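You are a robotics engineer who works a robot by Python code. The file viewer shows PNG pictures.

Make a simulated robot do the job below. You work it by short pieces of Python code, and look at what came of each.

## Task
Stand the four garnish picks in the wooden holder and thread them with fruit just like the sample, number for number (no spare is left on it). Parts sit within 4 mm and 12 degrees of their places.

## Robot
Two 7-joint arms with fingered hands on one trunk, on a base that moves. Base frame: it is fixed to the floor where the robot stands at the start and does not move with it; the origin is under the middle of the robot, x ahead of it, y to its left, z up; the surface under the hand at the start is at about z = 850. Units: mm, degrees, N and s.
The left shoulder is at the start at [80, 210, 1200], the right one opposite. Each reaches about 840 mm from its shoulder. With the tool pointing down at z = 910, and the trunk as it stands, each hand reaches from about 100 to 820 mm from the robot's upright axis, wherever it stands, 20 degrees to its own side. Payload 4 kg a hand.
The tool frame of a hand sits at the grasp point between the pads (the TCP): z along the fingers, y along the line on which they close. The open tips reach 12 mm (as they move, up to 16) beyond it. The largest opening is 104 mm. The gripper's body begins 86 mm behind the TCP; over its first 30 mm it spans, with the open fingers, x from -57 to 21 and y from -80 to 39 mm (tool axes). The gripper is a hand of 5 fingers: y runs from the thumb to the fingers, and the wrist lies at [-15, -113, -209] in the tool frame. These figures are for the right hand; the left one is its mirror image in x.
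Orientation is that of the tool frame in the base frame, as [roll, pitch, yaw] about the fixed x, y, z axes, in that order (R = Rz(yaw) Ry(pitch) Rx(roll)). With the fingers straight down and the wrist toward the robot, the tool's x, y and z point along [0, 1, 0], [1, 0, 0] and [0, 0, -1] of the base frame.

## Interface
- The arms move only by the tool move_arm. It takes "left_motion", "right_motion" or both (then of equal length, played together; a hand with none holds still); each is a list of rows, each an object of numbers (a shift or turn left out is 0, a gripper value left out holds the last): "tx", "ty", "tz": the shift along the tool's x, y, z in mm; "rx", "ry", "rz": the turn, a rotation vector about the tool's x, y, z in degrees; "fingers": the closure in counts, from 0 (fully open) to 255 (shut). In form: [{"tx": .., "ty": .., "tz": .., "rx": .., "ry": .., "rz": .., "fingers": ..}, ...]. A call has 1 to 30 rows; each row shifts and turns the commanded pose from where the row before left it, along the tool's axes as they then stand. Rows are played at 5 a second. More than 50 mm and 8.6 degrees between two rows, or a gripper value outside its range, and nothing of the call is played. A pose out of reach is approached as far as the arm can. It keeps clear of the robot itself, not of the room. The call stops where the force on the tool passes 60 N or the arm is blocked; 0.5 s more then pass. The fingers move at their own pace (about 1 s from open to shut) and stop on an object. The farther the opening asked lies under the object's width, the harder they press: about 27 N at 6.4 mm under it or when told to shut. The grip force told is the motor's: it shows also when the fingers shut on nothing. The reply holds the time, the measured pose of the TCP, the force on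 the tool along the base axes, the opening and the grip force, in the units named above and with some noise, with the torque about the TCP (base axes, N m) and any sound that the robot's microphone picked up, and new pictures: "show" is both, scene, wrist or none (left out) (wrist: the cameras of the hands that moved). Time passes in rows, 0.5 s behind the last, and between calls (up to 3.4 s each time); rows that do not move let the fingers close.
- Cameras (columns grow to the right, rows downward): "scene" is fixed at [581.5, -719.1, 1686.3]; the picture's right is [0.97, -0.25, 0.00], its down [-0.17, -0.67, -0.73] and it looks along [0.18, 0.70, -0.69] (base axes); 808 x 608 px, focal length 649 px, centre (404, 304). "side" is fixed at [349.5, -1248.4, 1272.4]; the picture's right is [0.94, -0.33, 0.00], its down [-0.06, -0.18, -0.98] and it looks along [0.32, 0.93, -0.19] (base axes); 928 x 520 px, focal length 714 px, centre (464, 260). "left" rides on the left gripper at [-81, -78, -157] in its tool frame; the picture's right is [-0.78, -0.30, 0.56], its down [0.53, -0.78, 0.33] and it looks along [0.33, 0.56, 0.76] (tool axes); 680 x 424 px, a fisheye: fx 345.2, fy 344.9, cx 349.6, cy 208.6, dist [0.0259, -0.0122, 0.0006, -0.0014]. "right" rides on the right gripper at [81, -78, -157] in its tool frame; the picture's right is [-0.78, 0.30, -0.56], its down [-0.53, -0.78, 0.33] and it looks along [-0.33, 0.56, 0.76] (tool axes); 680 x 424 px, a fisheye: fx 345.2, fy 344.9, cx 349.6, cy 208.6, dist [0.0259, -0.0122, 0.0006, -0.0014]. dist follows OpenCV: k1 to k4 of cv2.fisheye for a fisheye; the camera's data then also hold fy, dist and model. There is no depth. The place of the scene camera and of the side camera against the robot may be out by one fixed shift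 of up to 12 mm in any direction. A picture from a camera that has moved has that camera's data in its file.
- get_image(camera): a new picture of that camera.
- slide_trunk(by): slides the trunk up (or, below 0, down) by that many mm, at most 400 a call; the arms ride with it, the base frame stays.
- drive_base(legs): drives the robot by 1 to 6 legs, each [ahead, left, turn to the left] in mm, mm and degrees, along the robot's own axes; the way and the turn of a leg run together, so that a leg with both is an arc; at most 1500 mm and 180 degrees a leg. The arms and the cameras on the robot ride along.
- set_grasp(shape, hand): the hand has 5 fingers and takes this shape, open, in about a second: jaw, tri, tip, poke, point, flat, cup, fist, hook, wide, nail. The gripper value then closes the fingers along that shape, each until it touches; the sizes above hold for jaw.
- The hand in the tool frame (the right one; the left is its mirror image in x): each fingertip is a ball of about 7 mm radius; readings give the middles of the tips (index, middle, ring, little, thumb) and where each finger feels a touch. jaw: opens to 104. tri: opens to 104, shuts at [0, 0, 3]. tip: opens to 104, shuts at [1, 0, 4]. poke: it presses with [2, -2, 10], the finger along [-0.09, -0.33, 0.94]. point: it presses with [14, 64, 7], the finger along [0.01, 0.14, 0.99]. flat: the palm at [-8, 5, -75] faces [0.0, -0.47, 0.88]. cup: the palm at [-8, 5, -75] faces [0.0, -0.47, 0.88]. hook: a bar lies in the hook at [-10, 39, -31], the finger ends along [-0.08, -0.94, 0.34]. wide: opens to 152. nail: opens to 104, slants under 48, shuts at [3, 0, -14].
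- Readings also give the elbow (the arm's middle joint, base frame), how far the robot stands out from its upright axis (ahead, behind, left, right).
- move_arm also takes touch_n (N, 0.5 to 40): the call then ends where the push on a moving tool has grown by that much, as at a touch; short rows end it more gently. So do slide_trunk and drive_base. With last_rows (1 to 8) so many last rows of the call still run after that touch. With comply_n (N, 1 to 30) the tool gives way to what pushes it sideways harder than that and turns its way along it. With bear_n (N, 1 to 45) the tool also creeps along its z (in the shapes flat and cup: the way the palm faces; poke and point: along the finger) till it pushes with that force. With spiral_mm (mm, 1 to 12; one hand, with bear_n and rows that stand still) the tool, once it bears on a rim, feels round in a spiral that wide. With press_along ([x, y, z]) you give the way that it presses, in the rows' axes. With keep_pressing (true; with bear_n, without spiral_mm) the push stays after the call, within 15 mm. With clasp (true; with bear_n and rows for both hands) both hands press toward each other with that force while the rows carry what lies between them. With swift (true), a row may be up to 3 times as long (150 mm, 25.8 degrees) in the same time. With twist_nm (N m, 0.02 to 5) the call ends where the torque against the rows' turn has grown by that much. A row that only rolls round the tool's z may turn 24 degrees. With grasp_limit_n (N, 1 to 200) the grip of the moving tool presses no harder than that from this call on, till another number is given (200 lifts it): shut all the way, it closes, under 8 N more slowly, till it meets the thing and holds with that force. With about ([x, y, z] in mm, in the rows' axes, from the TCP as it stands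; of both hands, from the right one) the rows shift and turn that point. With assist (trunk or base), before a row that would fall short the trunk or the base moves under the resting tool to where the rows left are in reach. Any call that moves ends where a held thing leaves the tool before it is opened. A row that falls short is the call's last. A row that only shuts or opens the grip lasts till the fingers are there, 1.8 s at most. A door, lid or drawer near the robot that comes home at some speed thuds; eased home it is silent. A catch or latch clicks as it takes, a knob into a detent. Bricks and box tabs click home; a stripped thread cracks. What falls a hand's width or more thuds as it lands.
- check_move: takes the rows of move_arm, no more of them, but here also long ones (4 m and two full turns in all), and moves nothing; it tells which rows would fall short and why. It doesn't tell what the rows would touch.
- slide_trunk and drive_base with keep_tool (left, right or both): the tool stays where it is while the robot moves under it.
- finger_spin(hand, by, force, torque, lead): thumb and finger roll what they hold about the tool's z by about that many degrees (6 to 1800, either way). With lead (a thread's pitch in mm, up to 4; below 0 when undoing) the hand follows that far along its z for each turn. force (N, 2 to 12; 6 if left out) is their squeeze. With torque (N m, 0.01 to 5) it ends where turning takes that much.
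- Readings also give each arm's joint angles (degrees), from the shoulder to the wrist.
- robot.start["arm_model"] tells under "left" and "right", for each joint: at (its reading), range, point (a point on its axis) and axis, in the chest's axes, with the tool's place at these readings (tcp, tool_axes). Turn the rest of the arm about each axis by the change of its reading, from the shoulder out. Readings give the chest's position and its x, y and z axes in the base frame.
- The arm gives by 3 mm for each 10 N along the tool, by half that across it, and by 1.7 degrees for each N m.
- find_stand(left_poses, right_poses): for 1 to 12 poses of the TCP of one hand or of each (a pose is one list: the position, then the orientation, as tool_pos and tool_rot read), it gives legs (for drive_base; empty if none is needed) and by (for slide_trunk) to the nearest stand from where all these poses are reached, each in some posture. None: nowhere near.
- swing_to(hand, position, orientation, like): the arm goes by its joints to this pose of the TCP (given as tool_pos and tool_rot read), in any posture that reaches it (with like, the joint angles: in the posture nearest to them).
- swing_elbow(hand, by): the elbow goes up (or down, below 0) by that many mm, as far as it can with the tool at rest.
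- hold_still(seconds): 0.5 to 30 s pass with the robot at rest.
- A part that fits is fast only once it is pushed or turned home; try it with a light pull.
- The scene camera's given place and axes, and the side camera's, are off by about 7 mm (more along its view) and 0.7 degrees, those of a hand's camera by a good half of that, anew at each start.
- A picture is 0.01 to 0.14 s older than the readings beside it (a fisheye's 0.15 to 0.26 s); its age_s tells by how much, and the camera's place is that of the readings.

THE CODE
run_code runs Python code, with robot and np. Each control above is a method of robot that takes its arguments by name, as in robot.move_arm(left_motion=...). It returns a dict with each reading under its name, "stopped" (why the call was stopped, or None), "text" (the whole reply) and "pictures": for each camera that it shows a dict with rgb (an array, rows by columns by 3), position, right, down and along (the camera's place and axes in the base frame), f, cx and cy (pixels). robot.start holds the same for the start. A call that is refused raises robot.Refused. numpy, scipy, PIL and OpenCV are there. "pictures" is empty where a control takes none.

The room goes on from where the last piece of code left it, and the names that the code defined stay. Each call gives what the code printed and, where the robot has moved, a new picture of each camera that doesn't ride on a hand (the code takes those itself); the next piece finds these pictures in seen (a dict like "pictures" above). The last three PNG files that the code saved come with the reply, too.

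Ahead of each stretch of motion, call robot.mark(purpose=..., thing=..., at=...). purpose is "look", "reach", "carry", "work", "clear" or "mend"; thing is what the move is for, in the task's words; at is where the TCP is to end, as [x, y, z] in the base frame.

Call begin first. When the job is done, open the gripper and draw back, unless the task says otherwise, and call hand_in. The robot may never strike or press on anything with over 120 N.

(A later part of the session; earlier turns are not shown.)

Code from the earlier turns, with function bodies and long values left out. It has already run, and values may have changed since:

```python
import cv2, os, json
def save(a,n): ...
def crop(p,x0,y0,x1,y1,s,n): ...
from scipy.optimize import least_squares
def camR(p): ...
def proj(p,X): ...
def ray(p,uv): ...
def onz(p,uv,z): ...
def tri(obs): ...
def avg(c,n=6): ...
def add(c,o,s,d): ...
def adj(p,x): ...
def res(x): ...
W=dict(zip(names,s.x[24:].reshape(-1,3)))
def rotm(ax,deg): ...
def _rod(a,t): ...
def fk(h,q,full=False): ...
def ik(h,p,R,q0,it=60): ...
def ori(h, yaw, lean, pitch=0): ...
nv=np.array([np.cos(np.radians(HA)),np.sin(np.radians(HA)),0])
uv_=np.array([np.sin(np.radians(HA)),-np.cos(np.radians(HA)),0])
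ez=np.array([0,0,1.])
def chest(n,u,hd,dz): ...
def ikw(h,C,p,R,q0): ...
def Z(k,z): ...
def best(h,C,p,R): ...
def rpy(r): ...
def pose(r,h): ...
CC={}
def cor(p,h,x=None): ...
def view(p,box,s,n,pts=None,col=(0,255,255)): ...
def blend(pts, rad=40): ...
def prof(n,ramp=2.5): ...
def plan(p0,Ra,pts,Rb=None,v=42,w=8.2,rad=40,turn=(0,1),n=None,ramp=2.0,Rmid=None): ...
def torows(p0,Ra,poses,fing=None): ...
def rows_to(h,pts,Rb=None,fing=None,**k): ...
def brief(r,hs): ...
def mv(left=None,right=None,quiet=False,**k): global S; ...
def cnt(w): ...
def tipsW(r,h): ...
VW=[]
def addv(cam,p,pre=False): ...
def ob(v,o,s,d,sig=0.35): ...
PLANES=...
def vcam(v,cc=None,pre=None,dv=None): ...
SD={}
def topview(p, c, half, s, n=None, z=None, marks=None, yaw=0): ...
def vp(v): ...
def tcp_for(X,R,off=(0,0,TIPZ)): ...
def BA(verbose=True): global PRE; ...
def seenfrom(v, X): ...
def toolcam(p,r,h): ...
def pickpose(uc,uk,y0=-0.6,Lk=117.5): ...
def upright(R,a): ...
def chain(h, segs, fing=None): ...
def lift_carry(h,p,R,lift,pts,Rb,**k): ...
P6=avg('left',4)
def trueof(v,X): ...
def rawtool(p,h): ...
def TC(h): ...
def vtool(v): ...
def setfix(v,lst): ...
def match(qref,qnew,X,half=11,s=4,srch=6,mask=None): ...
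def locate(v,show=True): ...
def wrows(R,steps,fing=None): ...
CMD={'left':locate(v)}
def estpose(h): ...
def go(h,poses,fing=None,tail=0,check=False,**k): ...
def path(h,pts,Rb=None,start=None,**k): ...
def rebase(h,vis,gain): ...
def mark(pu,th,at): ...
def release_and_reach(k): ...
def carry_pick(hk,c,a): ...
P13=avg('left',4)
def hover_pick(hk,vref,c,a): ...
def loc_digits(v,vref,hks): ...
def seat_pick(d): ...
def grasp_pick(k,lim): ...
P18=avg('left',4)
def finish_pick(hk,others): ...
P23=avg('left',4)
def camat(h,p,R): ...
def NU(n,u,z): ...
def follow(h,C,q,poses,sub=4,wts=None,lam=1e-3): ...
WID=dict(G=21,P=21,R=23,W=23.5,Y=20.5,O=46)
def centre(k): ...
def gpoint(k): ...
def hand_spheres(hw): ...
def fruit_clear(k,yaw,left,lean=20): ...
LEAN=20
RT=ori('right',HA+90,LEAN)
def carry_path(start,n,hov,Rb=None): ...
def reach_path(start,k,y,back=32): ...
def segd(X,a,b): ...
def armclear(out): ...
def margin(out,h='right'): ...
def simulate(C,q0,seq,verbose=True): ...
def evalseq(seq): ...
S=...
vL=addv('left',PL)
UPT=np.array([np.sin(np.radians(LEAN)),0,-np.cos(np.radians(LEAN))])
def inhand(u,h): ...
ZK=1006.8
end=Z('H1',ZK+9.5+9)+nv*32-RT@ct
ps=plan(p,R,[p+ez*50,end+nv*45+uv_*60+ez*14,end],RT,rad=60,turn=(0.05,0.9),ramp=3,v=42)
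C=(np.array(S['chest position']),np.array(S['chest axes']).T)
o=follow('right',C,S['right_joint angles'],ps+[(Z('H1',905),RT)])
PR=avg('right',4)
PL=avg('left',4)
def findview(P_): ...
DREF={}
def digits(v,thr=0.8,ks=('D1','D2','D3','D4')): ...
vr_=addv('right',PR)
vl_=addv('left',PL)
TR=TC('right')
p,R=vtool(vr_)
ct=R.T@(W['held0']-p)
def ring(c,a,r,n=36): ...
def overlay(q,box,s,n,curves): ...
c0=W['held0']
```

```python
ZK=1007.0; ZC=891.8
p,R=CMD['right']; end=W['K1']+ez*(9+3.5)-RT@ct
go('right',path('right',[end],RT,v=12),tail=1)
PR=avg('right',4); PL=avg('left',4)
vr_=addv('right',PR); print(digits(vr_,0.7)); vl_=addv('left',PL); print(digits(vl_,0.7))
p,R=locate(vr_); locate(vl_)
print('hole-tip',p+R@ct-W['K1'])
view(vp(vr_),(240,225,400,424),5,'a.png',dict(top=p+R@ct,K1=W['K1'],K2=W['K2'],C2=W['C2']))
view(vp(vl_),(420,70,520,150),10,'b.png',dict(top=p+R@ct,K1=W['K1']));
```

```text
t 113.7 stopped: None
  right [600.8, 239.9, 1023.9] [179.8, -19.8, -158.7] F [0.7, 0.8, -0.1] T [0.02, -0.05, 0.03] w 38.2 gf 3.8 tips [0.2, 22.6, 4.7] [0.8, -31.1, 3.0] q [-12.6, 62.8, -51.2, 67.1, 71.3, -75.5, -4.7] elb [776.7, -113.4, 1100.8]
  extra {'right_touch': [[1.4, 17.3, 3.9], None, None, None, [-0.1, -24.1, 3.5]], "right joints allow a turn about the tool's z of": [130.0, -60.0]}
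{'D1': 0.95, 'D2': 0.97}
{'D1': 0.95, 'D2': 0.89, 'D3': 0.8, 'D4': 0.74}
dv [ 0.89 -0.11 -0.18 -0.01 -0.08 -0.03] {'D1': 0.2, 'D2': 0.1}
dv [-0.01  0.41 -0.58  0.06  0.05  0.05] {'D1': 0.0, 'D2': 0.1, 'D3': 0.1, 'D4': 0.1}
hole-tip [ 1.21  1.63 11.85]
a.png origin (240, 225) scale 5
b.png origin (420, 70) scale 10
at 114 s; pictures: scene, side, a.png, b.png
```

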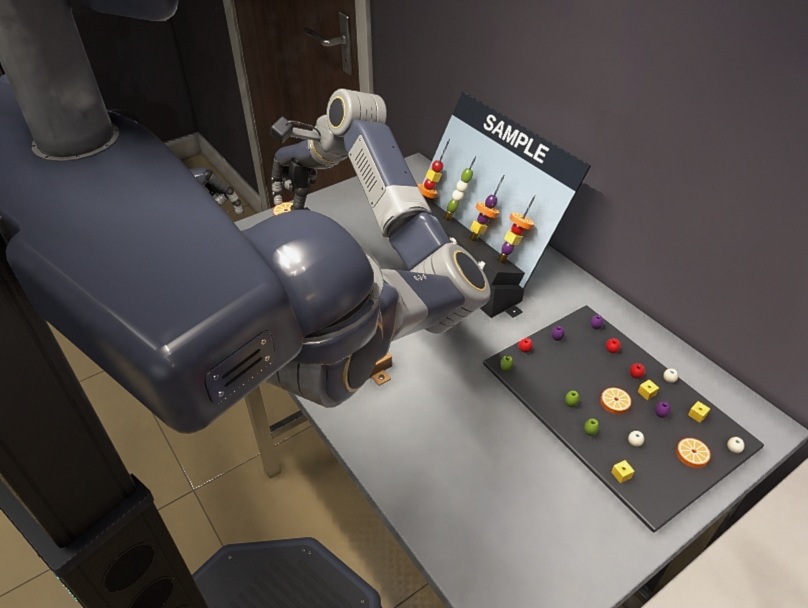

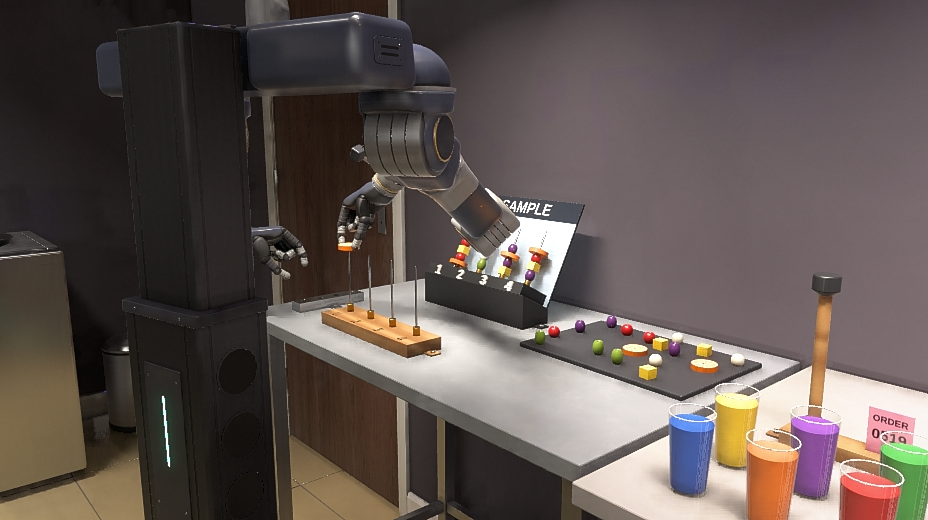

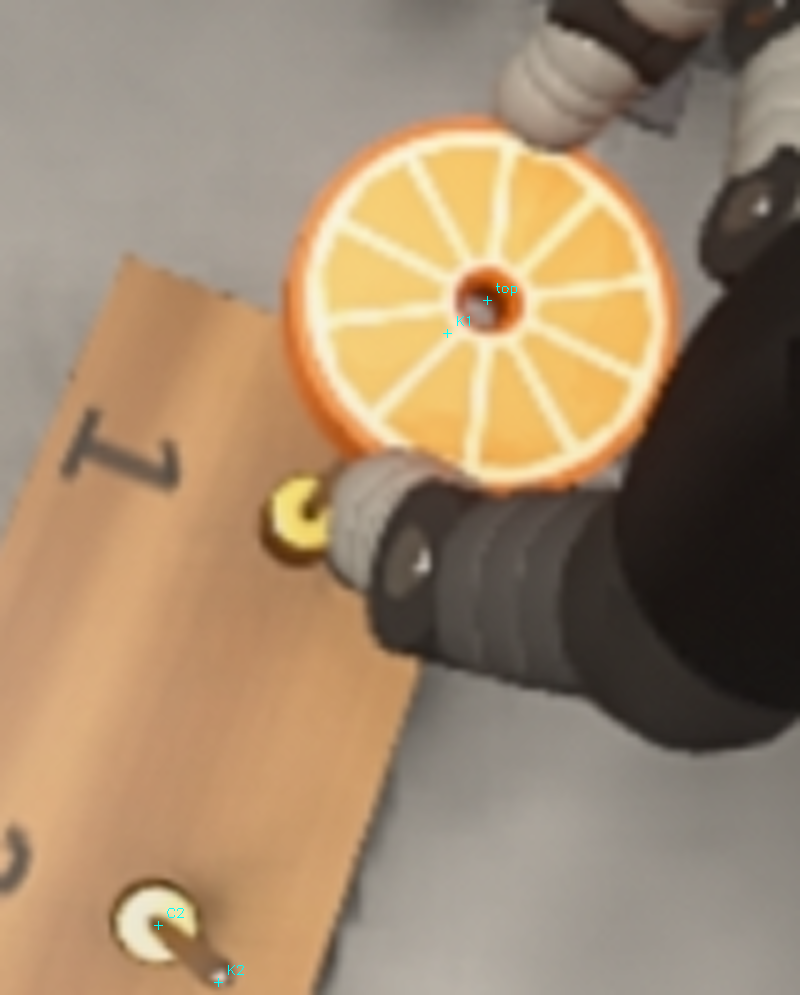

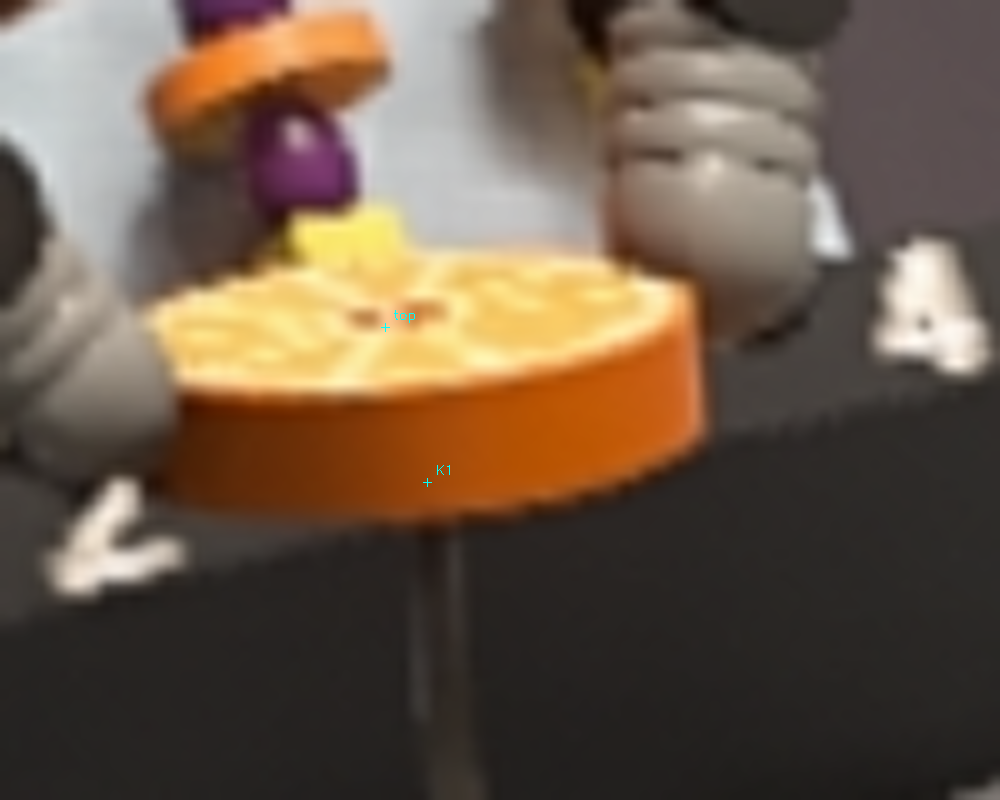

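```python
ob(vr_,(240,225),5,dict(K2=(219,976),C2=(156,922),N1=(127,253)),0.4); p,R=locate(vr_)
X=tri([(vcam(vr_),np.array([240,225])+np.array([490,299])/5),(vcam(vl_),np.array([420,70])+np.array([396,316])/10)])
e=X-W['K1']; print('hole-tip',e); ct=R.T@(X-p); print(ct)
rebase('right',(p,R),1.0)
p,R=CMD['right']; q0=p-np.r_[e[:2],0]
go('right',[(q0,R)]+[(q0-ez*d,R) for d in (3,7,12,17,22)],touch_n=2)
PR=avg('right',4); PL=avg('left',4)
view(cor(PR,'right'),(240,225,400,424),5,'a.png',dict(K1=W['K1']))
view(cor(PL,'left'),(400,0,540,190),6,'b.png',dict(K1=W['K1']));
```

```text
dv [ 1.25 -0.75  0.18  0.05 -0.06  0.02] {'D1': 0.2, 'D2': 0.5, 'K2': 0.3, 'C2': 0.5, 'N1': 0.5}
hole-tip [ 1.47  1.   12.65]
[-1.23 -3.49  4.12]
vis-cmd [ 1.42  1.16 -0.19] [ 0.27 -0.26 -0.14]
t 115.7 stopped: None
  right [599.7, 238.3, 1000.4] [179.8, -19.8, -158.7] F [0.9, -0.6, 0.1] T [0.01, 0.01, 0.01] w 38.2 gf 3.4 tips [0.2, 22.6, 4.7] [0.8, -31.1, 3.0] q [-12.5, 60.2, -51.8, 66.8, 70.2, -73.7, -6.2] elb [773.2, -116.1, 1090.9]
  extra {'right_touch': [[1.3, 16.8, 3.7], None, None, None, [0.0, -24.5, 3.3]], "right joints allow a turn about the tool's z of": [130.0, -60.0]}
a.png origin (240, 225) scale 5
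b.png origin (400, 0) scale 6
at 116 s; pictures: scene, side, a.png, b.png
```

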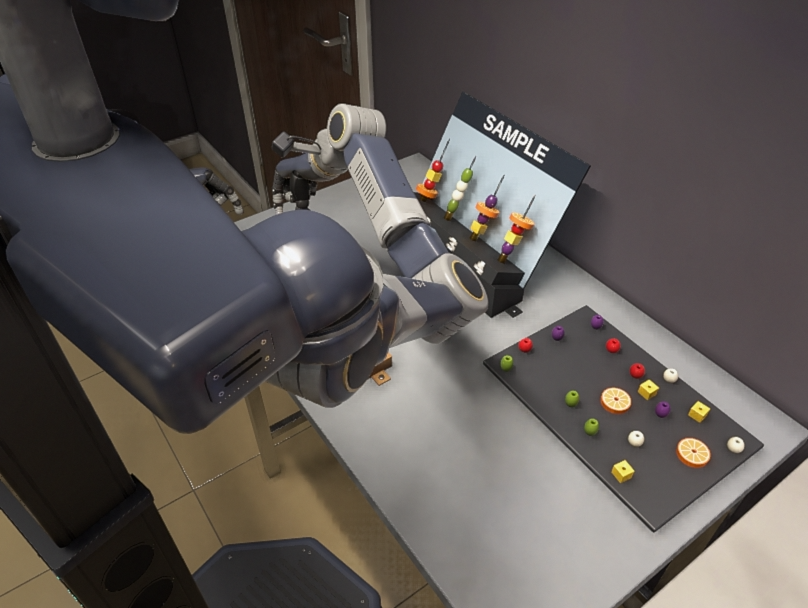

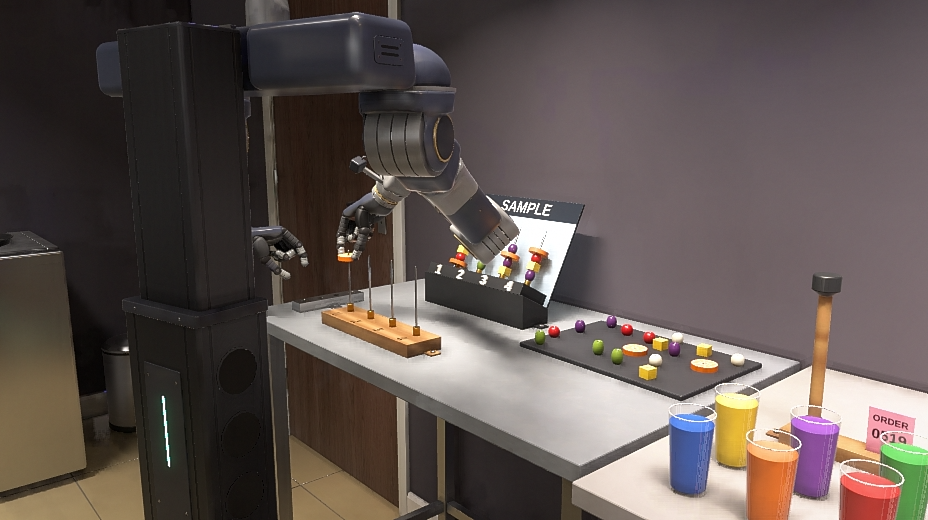

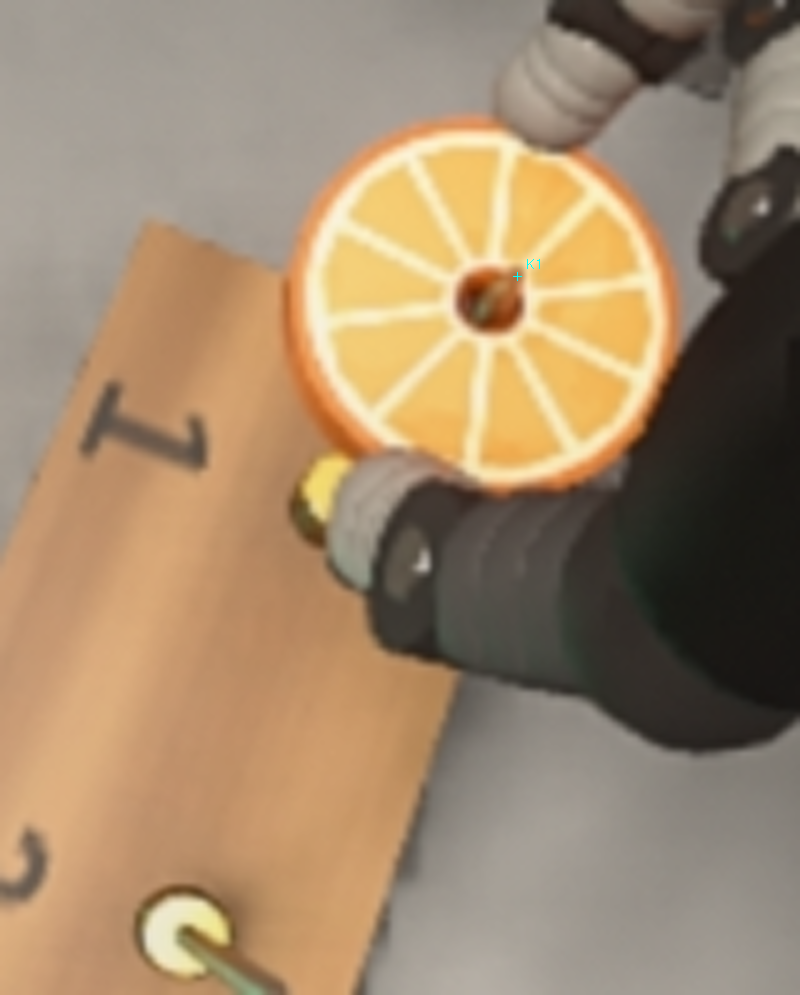

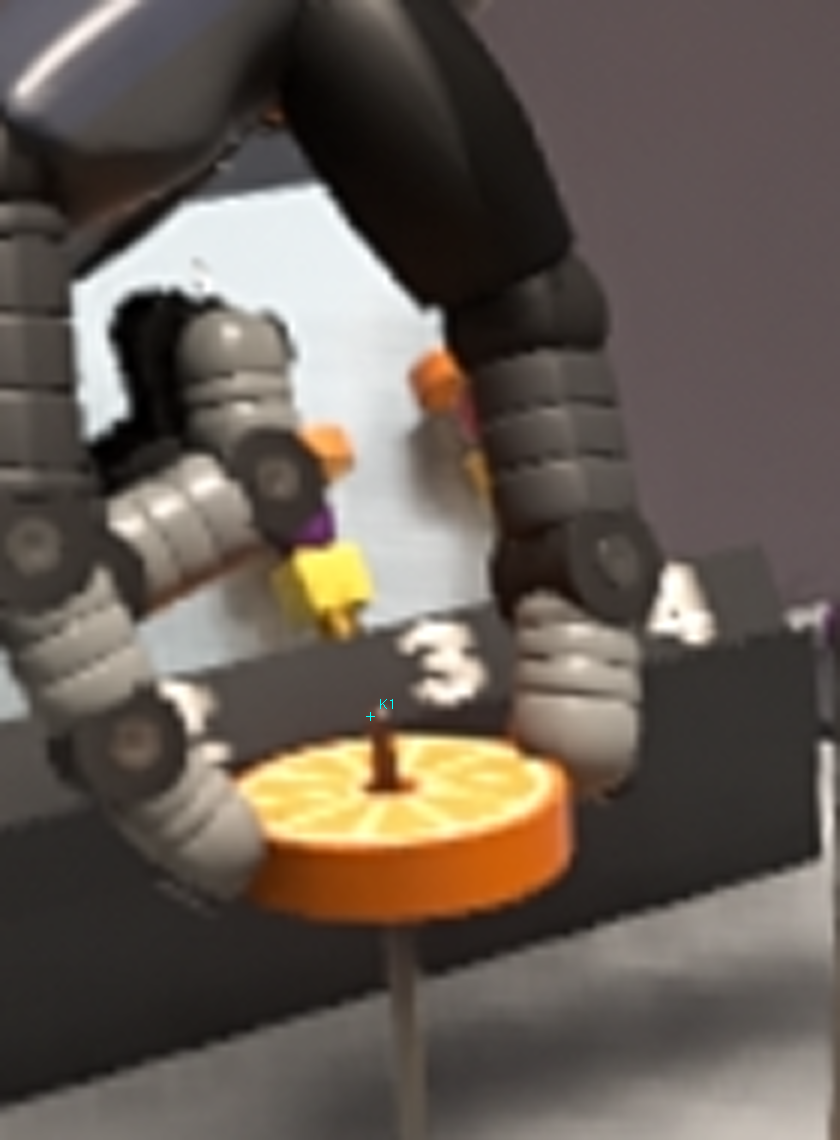

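```python
p,R=CMD['right']; tgt=np.r_[W['C1'][:2],ZC+9+1.5]-R@ct
go('right',path('right',[tgt],v=12),touch_n=2.5)
PR=avg('right',4); PL=avg('left',4)
view(cor(PR,'right'),(200,100,450,424),3,'a.png',dict(K1=W['K1']))
view(cor(PL,'left'),(380,40,600,300),4,'b.png',dict(K1=W['K1']))
view(avg('side',4),(320,200,430,340),7,'c.png');
```

```text
t 120.0 stopped: None
  right [600.6, 236.9, 906.6] [179.9, -19.9, -158.6] F [0.6, 0.4, 0.4] T [-0.02, -0.01, -0.01] w 38.3 gf 3.1 tips [0.2, 22.6, 4.7] [-0.4, -31.3, 3.2] q [-12.8, 51.9, -54.5, 60.3, 68.7, -64.6, -15.3] elb [757.8, -135.6, 1056.4]
  extra {'right_touch': [[0.0, 17.1, 3.4], None, None, None, [-0.9, -24.4, 4.0]], "right joints allow a turn about the tool's z of": [130.0, -50.0]}
a.png origin (200, 100) scale 3
b.png origin (380, 40) scale 4
c.png origin (320, 200) scale 7
at 120 s; pictures: scene, side, a.png, b.png, c.png
```

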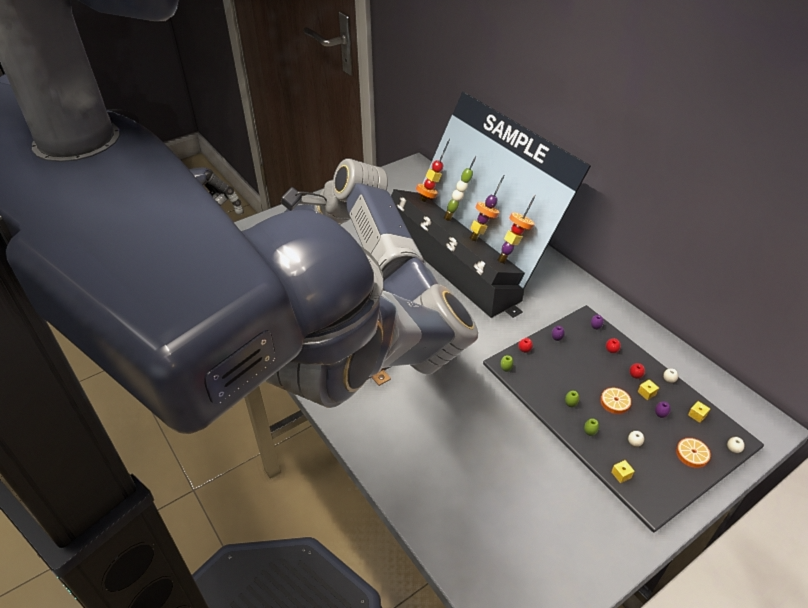

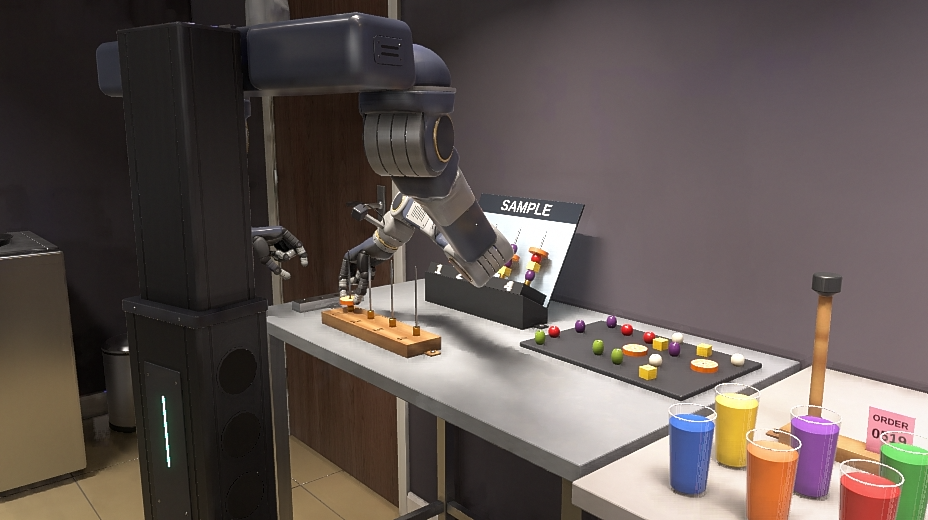

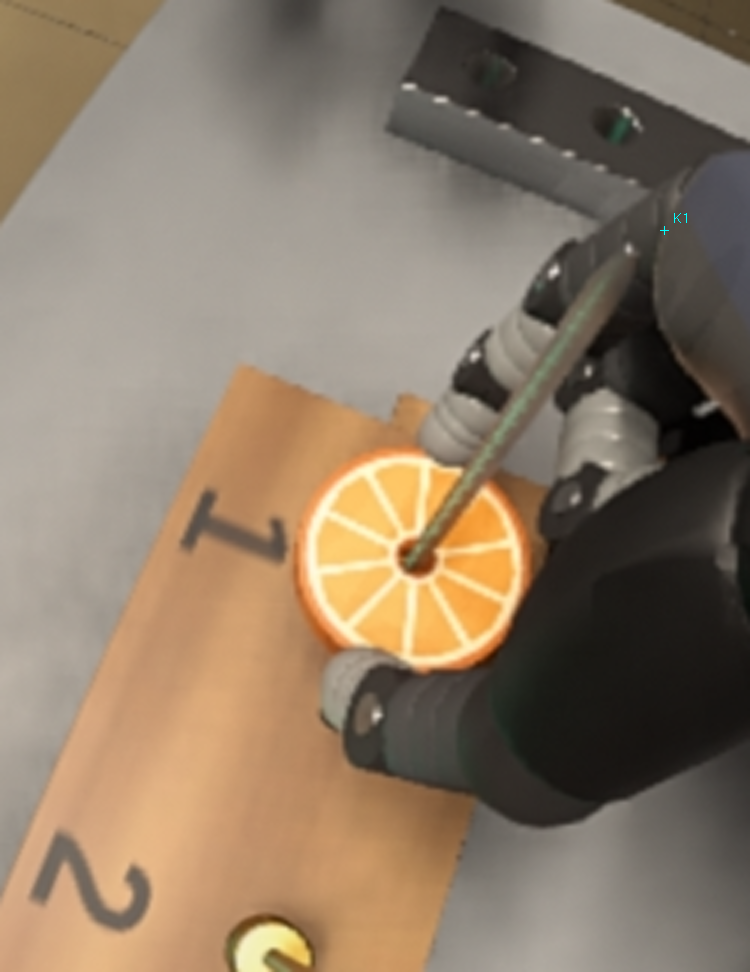

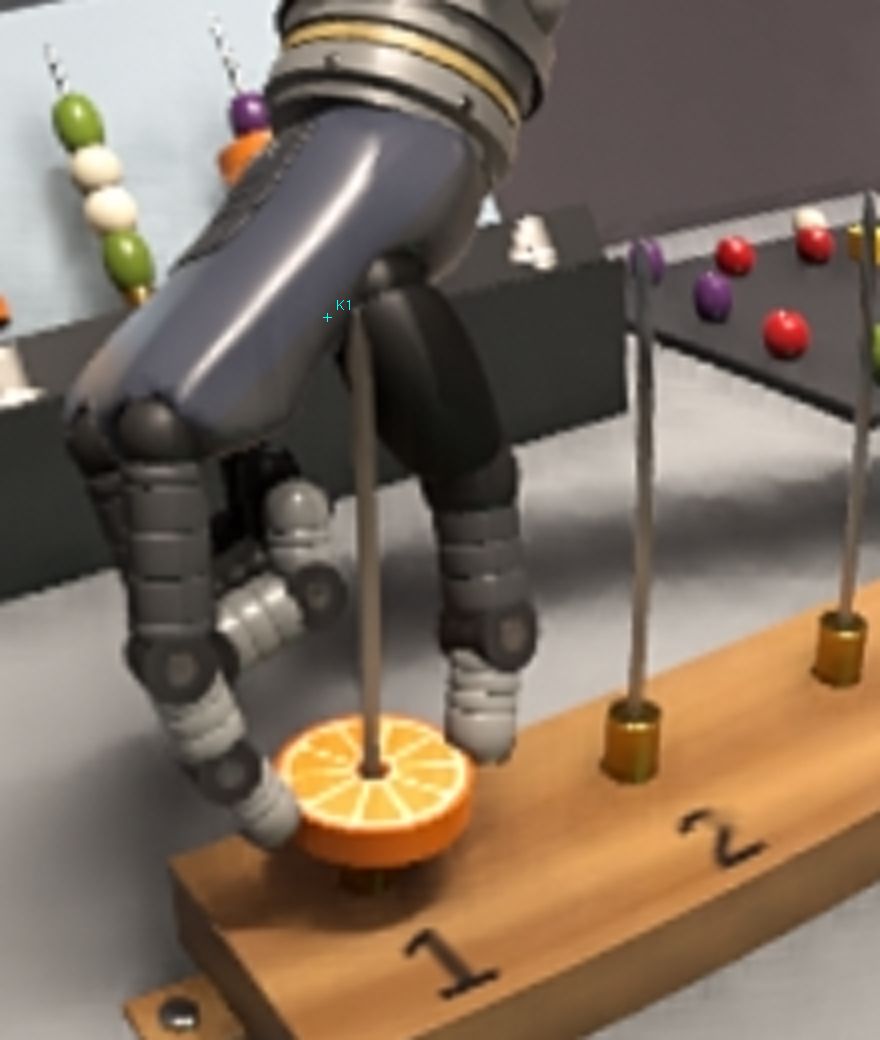

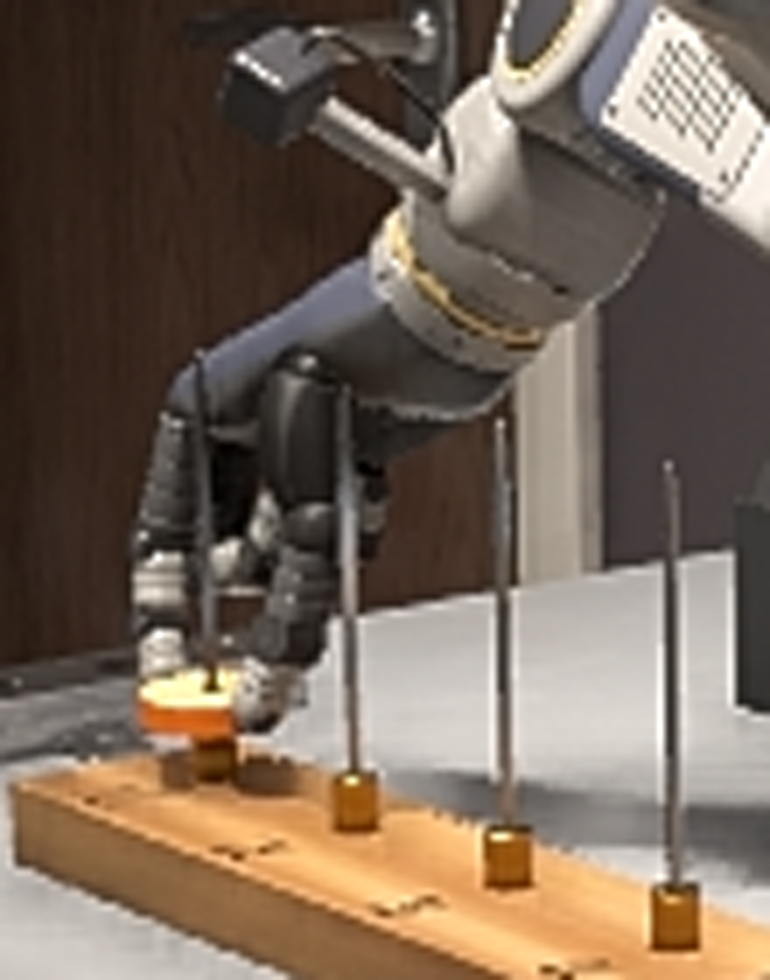

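```python
STACK={1:9.0,2:0,3:0,4:0}
HGT=dict(G=28,P=25.5,R=22,W=21.5,Y=17.5,O=9.0)
GOFF=np.array([0,-0.5,3.8])
NAME=dict(G='green olive',P='purple grape',R='red cherry',W='white onion',Y='yellow cube',O='orange slice')
def gpoint(k):
    X=W[k].copy()
    if k[0]=='O': X[2]=869.0
    elif k[0]=='Y': X[2]=870.3
    else: X[2]=max(X[2]-0.3,870.3)
    return X
def getC(): return (np.array(S['chest position']),np.array(S['chest axes']).T)
def release(kind):
    p,R=CMD['right']; mark('clear',NAME[kind],p+nv*45+ez*30)
    go('right',[(p,R)],fing=cnt(WID[kind]+13),quiet=True)
    for _ in range(2):
        if S['right_finger_force']>0.8 or S['right_gripper_width']<WID[kind]+5 or S.get('right_touch'):
            go('right',[CMD['right']],quiet=True)
    print('released: w',S['right_gripper_width'],'gf',S['right_finger_force'])
def reach(k,y,above=4.5):
    p,R=CMD['right']; Rg=ori('right',y,LEAN,1.5 if k[0]=='O' else 0); g=tcp_for(gpoint(k),Rg,GOFF); pre=g+ez*above
    a=p+nv*48+ez*22; a[2]=max(a[2],935)
    pts=[a]+([NU(735,300,max(a[2],960))] if p@uv_<200 else [])+[g+ez*75,pre]
    ps=plan(p,R,pts,Rg,rad=50,turn=(0.15,0.85),ramp=3,v=45)
    ps=ps[:-1]+[(pre+(ps[-2][0]-pre)*0.3,Rg),ps[-1]]
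    o=follow('right',getC(),S['right_joint angles'],ps,sub=2); print('rows',len(ps),'arm clear',round(armclear(o)),'margin',round(margin(o)),'elbow z',round(min(x[1][3][2] for x in o)))
    assert armclear(o)>70 and margin(o)>2
    mark('reach',NAME[k[0]],g)
    go('right',ps,fing=[None]*3+[cnt(WID[k[0]]+13)]*(len(ps)-3),check=True,quiet=True)
    print('at',S['right_tool_pos'],'q',S['right_joint angles'],'F',S['right_force'],'w',S['right_gripper_width'])
    return g,Rg
release('O')
g,Rg=reach('R1',45)
PR=avg('right',4); PL=avg('left',4)
view(cor(PR,'right'),(200,130,450,380),4,'a.png',W)
view(cor(PL,'left'),(400,60,600,290),4,'b.png',dict(K1=W['K1'],K2=W['K2']));
```

```text
released: w 58.7 gf 0.0
rows 17 arm clear 95 margin 27 elbow z 971
at [950.6, -34.7, 877.9] q [53.2, 25.3, -49.5, 89.2, 42.6, -71.0, -3.5] F [0.5, 0.2, 0.2] w 38.2
a.png origin (200, 130) scale 4
b.png origin (400, 60) scale 4
at 126 s; pictures: scene, side, a.png, b.png
```

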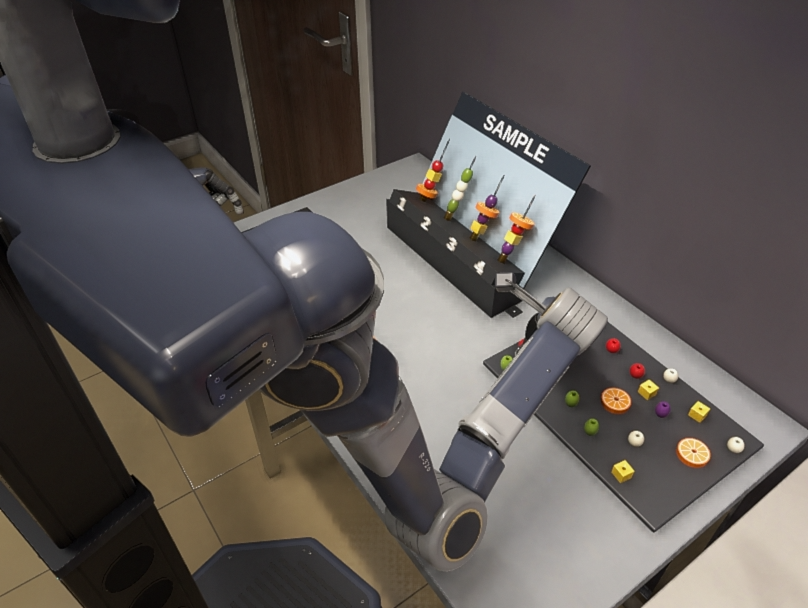

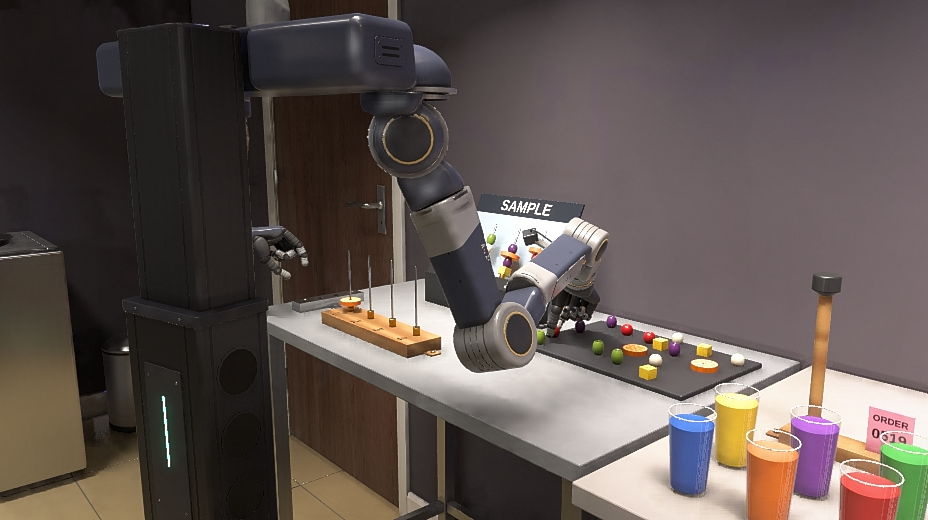

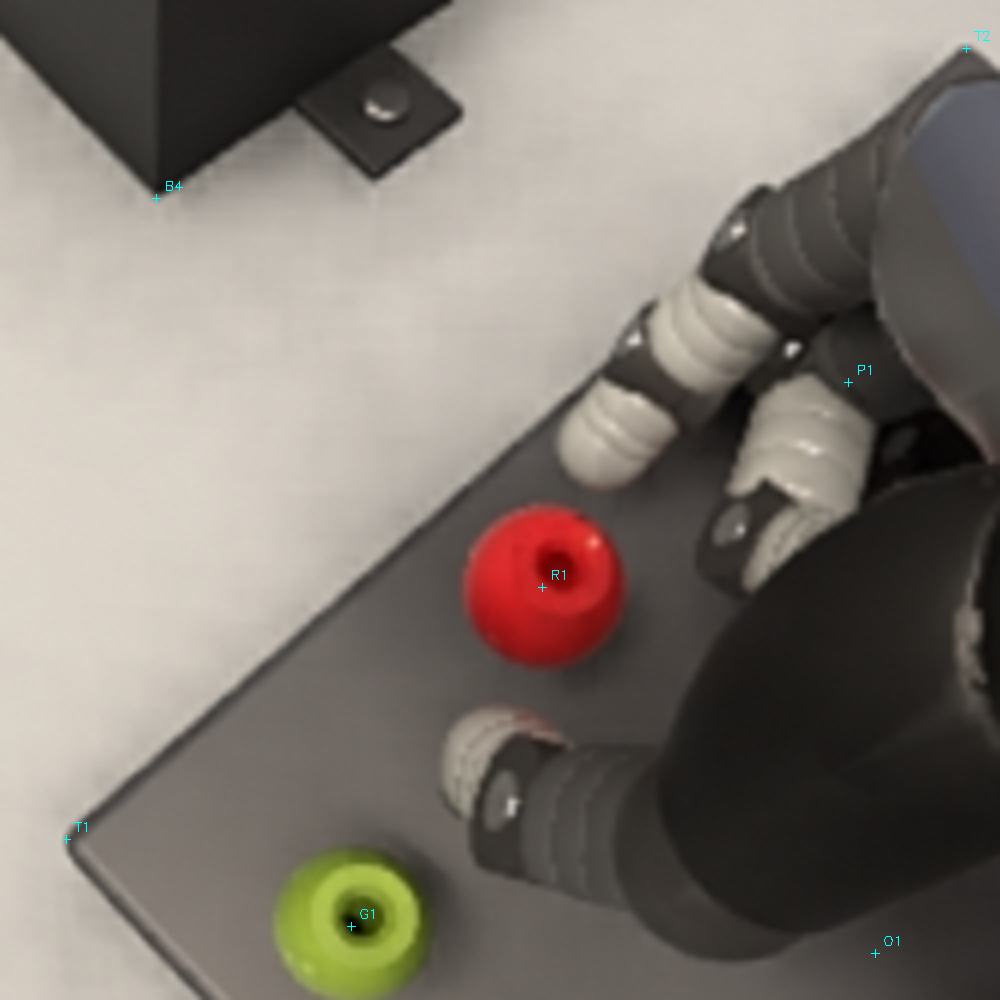

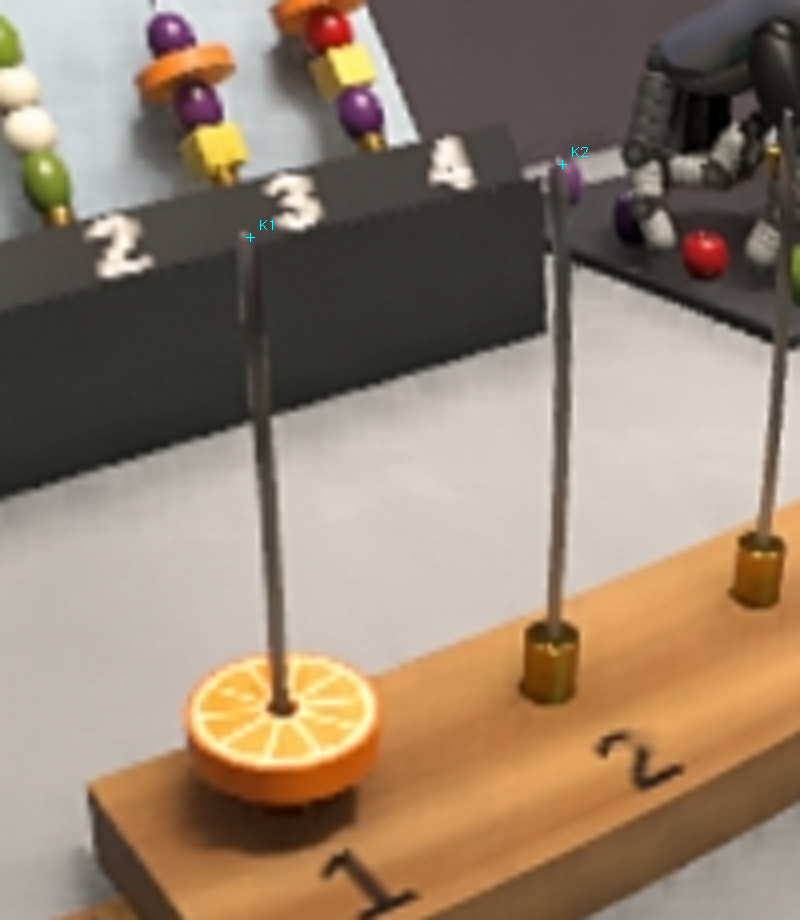

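```python
from scipy.ndimage import map_coordinates
SH=dict(R=(11.6,11.8,11.0),G=(10.5,16.5,13.5),P=(10.5,14.0,12.5),W=(11.8,11.6,10.6))  # rx, rz, half height
def surf(kind,c,a):
    rx,rz,hh=SH[kind]
    return np.vstack([ring(c+a*z,a,rx*np.sqrt(1-(z/rz)**2),40) for z in np.linspace(-hh,hh,17)])
def score(img,kind):
    f=img.astype(np.float32); r,g,b=f[...,0],f[...,1],f[...,2]
    return dict(R=r-np.maximum(g,b),G=g-b-0.5*np.maximum(r-g,0)*3,P=np.minimum(r,b)-g,W=(r+g)/2,Y=g-b)[kind]
TH=np.radians(np.arange(0,360,7.5))
def outline(q,kind,c,a):
    U=proj(q,surf(kind,c,a)); u0=proj(q,c); h=cv2.convexHull((U-u0).astype(np.float32))[:,0]
    an=np.arctan2(h[:,1],h[:,0]); return u0,np.interp(TH,an,np.hypot(*h.T),period=2*np.pi)
def fitblob(q,kind,c,a=ez,skip=(),srch=7):
    sc=score(q['rgb'],kind); u0,rad=outline(q,kind,c,a); d=np.zeros(2); ds=0; D=np.c_[np.cos(TH),np.sin(TH)]
    ok0=np.ones(len(TH),bool)
    for lo,hi in skip: ok0&=~(((np.degrees(TH)-lo)%360)<=((hi-lo)%360))
    for sr in (srch,3,2):
        t=np.arange(-sr-1,sr+1.01,0.25); pts=(u0+d)[None,None]+(rad[:,None]+ds+t[None])[...,None]*D[:,None]
        pr=map_coordinates(sc,[pts[...,1]-0.5,pts[...,0]-0.5],order=1,mode='nearest')
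        gr=pr[:,:-8]-pr[:,8:]; j=gr.argmax(1); gm=gr.max(1); tt=t[4:-4]
        w=np.clip(gr-0.6*gm[:,None],0,None)*(abs(tt[None]-tt[j][:,None])<1.6); off=(w*tt).sum(1)/np.maximum(w.sum(1),1e-6)
        ok=ok0&(gm>0.25*np.median(gm[ok0]))
        s=least_squares(lambda x:np.r_[(D[ok]@x[:2]+x[2]-off[ok]),(x[2]+ds)*1.5],np.zeros(3),loss='cauchy',f_scale=0.5)
        edge=(u0+d)+(rad+ds+off)[:,None]*D; d=d+s.x[:2]; ds+=s.x[2]
    return u0+d,dict(ds=round(ds,2),res=round(float(np.median(abs(s.fun))),2),edge=edge[ok],model=u0+d+rad[:,None]*D)
def fithole(q,u,r=7):
    g=q['rgb'].astype(np.float32).max(2)
    for it in range(3):
        yy,xx=np.mgrid[int(u[1])-r-2:int(u[1])+r+3,int(u[0])-r-2:int(u[0])+r+3]; dd=np.hypot(xx+.5-u[0],yy+.5-u[1]); val=g[yy,xx]
        ref=np.median(val[(dd>r-1)&(dd<r+1.5)]); mn=val[dd<r].min()
        w=np.clip((ref-val)/(ref-mn)-0.15,0,0.3)*(dd<r+0.5); u=np.array([(w*(xx+.5)).sum(),(w*(yy+.5)).sum()])/w.sum()
    return u
def tile(q,u,half,s,pts=(),col=(0,255,255)):
    x0,y0=int(u[0]-half),int(u[1]-half); im=cv2.copyMakeBorder(q['rgb'],100,100,100,100,0)[y0+100:y0+100+2*half,x0+100:x0+100+2*half]
    a=cv2.resize(im,None,fx=s,fy=s,interpolation=cv2.INTER_CUBIC).copy()
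    for U in pts:
        for w in np.atleast_2d(U): cv2.circle(a,(int((w[0]-x0)*s),int((w[1]-y0)*s)),2,col,-1)
    cv2.putText(a,'%d,%d x%d'%(x0,y0,s),(3,14),0,0.45,(255,255,0),1)
    return a
v=addv('right',PR); tl=[]
for k in ['R1','G1']:
    u,inf=fitblob(vp(v),k[0],W[k]); v['obs'][k]=(u,0.3); uh=fithole(vp(v),u+proj(vp(v),W[k]+ez*SH[k[0]][2])-proj(vp(v),W[k]))
    print(k,u,inf['ds'],inf['res'],'hole-centre',uh-u,'model',proj(vp(v),W[k]+ez*SH[k[0]][2])-proj(vp(v),W[k])); tl.append(tile(vp(v),u,32,8,[inf['model'],u,uh]))
ob(v,(200,130),4,dict(B4=(157,198),T2=(967,47)),0.6)
p,R=locate(v); print(p,CMD['right'][0],R.T@(W['R1']-p))
save(np.hstack(tl),'a.png')
```

```text
R1 [336.18 276.8 ] -0.67 0.1 hole-centre [ 3.42 -4.37] model [ 4.51 -6.43]
G1 [287.96 361.64] -1.42 0.24 hole-centre [ 2.26 -1.94] model [ 2.64 -2.29]
dv [-0.01  0.09 -0.39  0.    0.01  0.  ] {'R1': 0.2, 'G1': 0.1, 'B4': 0.1, 'T2': 0.2}
[950.97 -35.61 878.42] [952.06 -33.08 878.8 ] [-0.34  2.11  7.72]
at 126 s; pictures: a.png
```

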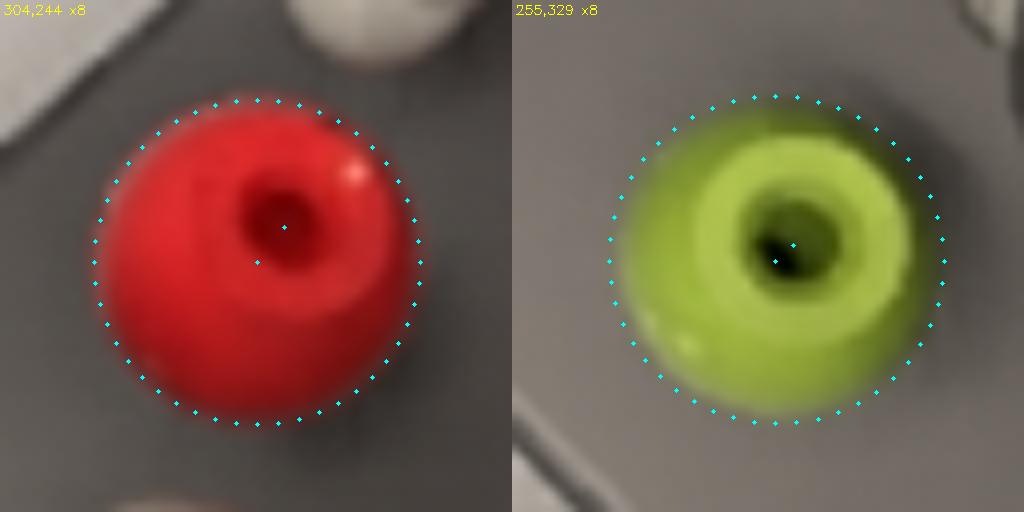

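```python
SH=dict(R=(11.25,12.5,10.5),G=(9.9,17.5,13.3),P=(10.2,15.0,12.3),W=(11.5,12.0,10.3))
HGT=dict(G=27,P=25,R=21.5,W=21,Y=17.5,O=9.0)
REFH={}
SKIP=[(255,335),(75,150)]   # where the index and the thumb hide the outline
def close_on(k,vis,lim=8):
    rebase('right',vis,1.0); p,R=CMD['right']; g=tcp_for(gpoint(k),R,GOFF)
    go('right',[(g,R),(g,R)],fing=[None,255],grasp_limit_n=lim,quiet=True)
    if S['right_finger_force']<3: go('right',[(g,R)]*2,quiet=True)
    print('grip w',S['right_gripper_width'],'gf',S['right_finger_force'],'touch',S.get('right_touch'),'F',S['right_force'])
def held(kind,P_,h0):
    # centre and axis of the held round fruit in the tool frame; h0 = its height along UPT
    q=dict(TR); q['rgb']=P_['rgb']; c=GOFF+UPT*(h0-GOFF@UPT); a=UPT
    for it in range(2):
        u,inf=fitblob(q,kind,c,a,skip=SKIP); c=inhand(u,h0)
        L=REFH[kind]; uh=fithole(q,proj(q,c+a*L))
        d=ray(q,uh); o=q['position']-c; b=d@o; disc=b*b-(o@o-L*L); a=(o+d*(-b-np.sqrt(max(disc,0)))); a/=np.linalg.norm(a)
    print('held c',c,'tilt',round(np.degrees(np.arccos(a@UPT)),1),'a',a,'ds',inf['ds'],'res',inf['res'])
    return c,a,tile(q,u,40,6,[inf['model'],u,uh])
def refhole(v,k):
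    q=vp(v); u=v['obs'][k][0]; dm=proj(q,W[k]+ez*10)-proj(q,W[k]); uh=fithole(q,u+dm*SH[k[0]][2]/12)
    L=10*((uh-u)@dm)/(dm@dm); print('hole height',round(L,1),'side',(uh-u)-dm*L/10); return L
REFH['R']=refhole(v,'R1')
close_on('R1',(p,R))
PR=avg('right',4); v2=addv('right',PR)
u,inf=fitblob(vp(v2),'G',W['G1']); v2['obs']['G1']=(u,0.3); p,R=locate(v2); h0=(W['R1']-p)[2]; print(p,CMD['right'][0],h0)
c,a,t1=held('R',PR,h0); save(t1,'a.png')
```

```text
hole height 7.8 side [0.23 0.16]
vis-cmd [-1.1  -2.52 -0.38] [-0.36  0.25 -0.07]
grip w 18.8 gf 8.1 touch [[0.0, 10.6, 2.8], None, None, None, [-0.2, -10.1, 4.0]] F [-0.8, 0.6, 1.1]
dv [ 0.41  0.73  0.06  0.04 -0.02  0.  ] {'G1': 0.0}
[952.2  -32.02 874.42] [952.07 -33.07 874.3 ] -3.39024822835961
held c [-0.82 -0.09  3.31] tilt 0.8 a [ 0.33 -0.   -0.94] ds -0.31 res 0.11
at 128 s; pictures: scene, side, a.png
```

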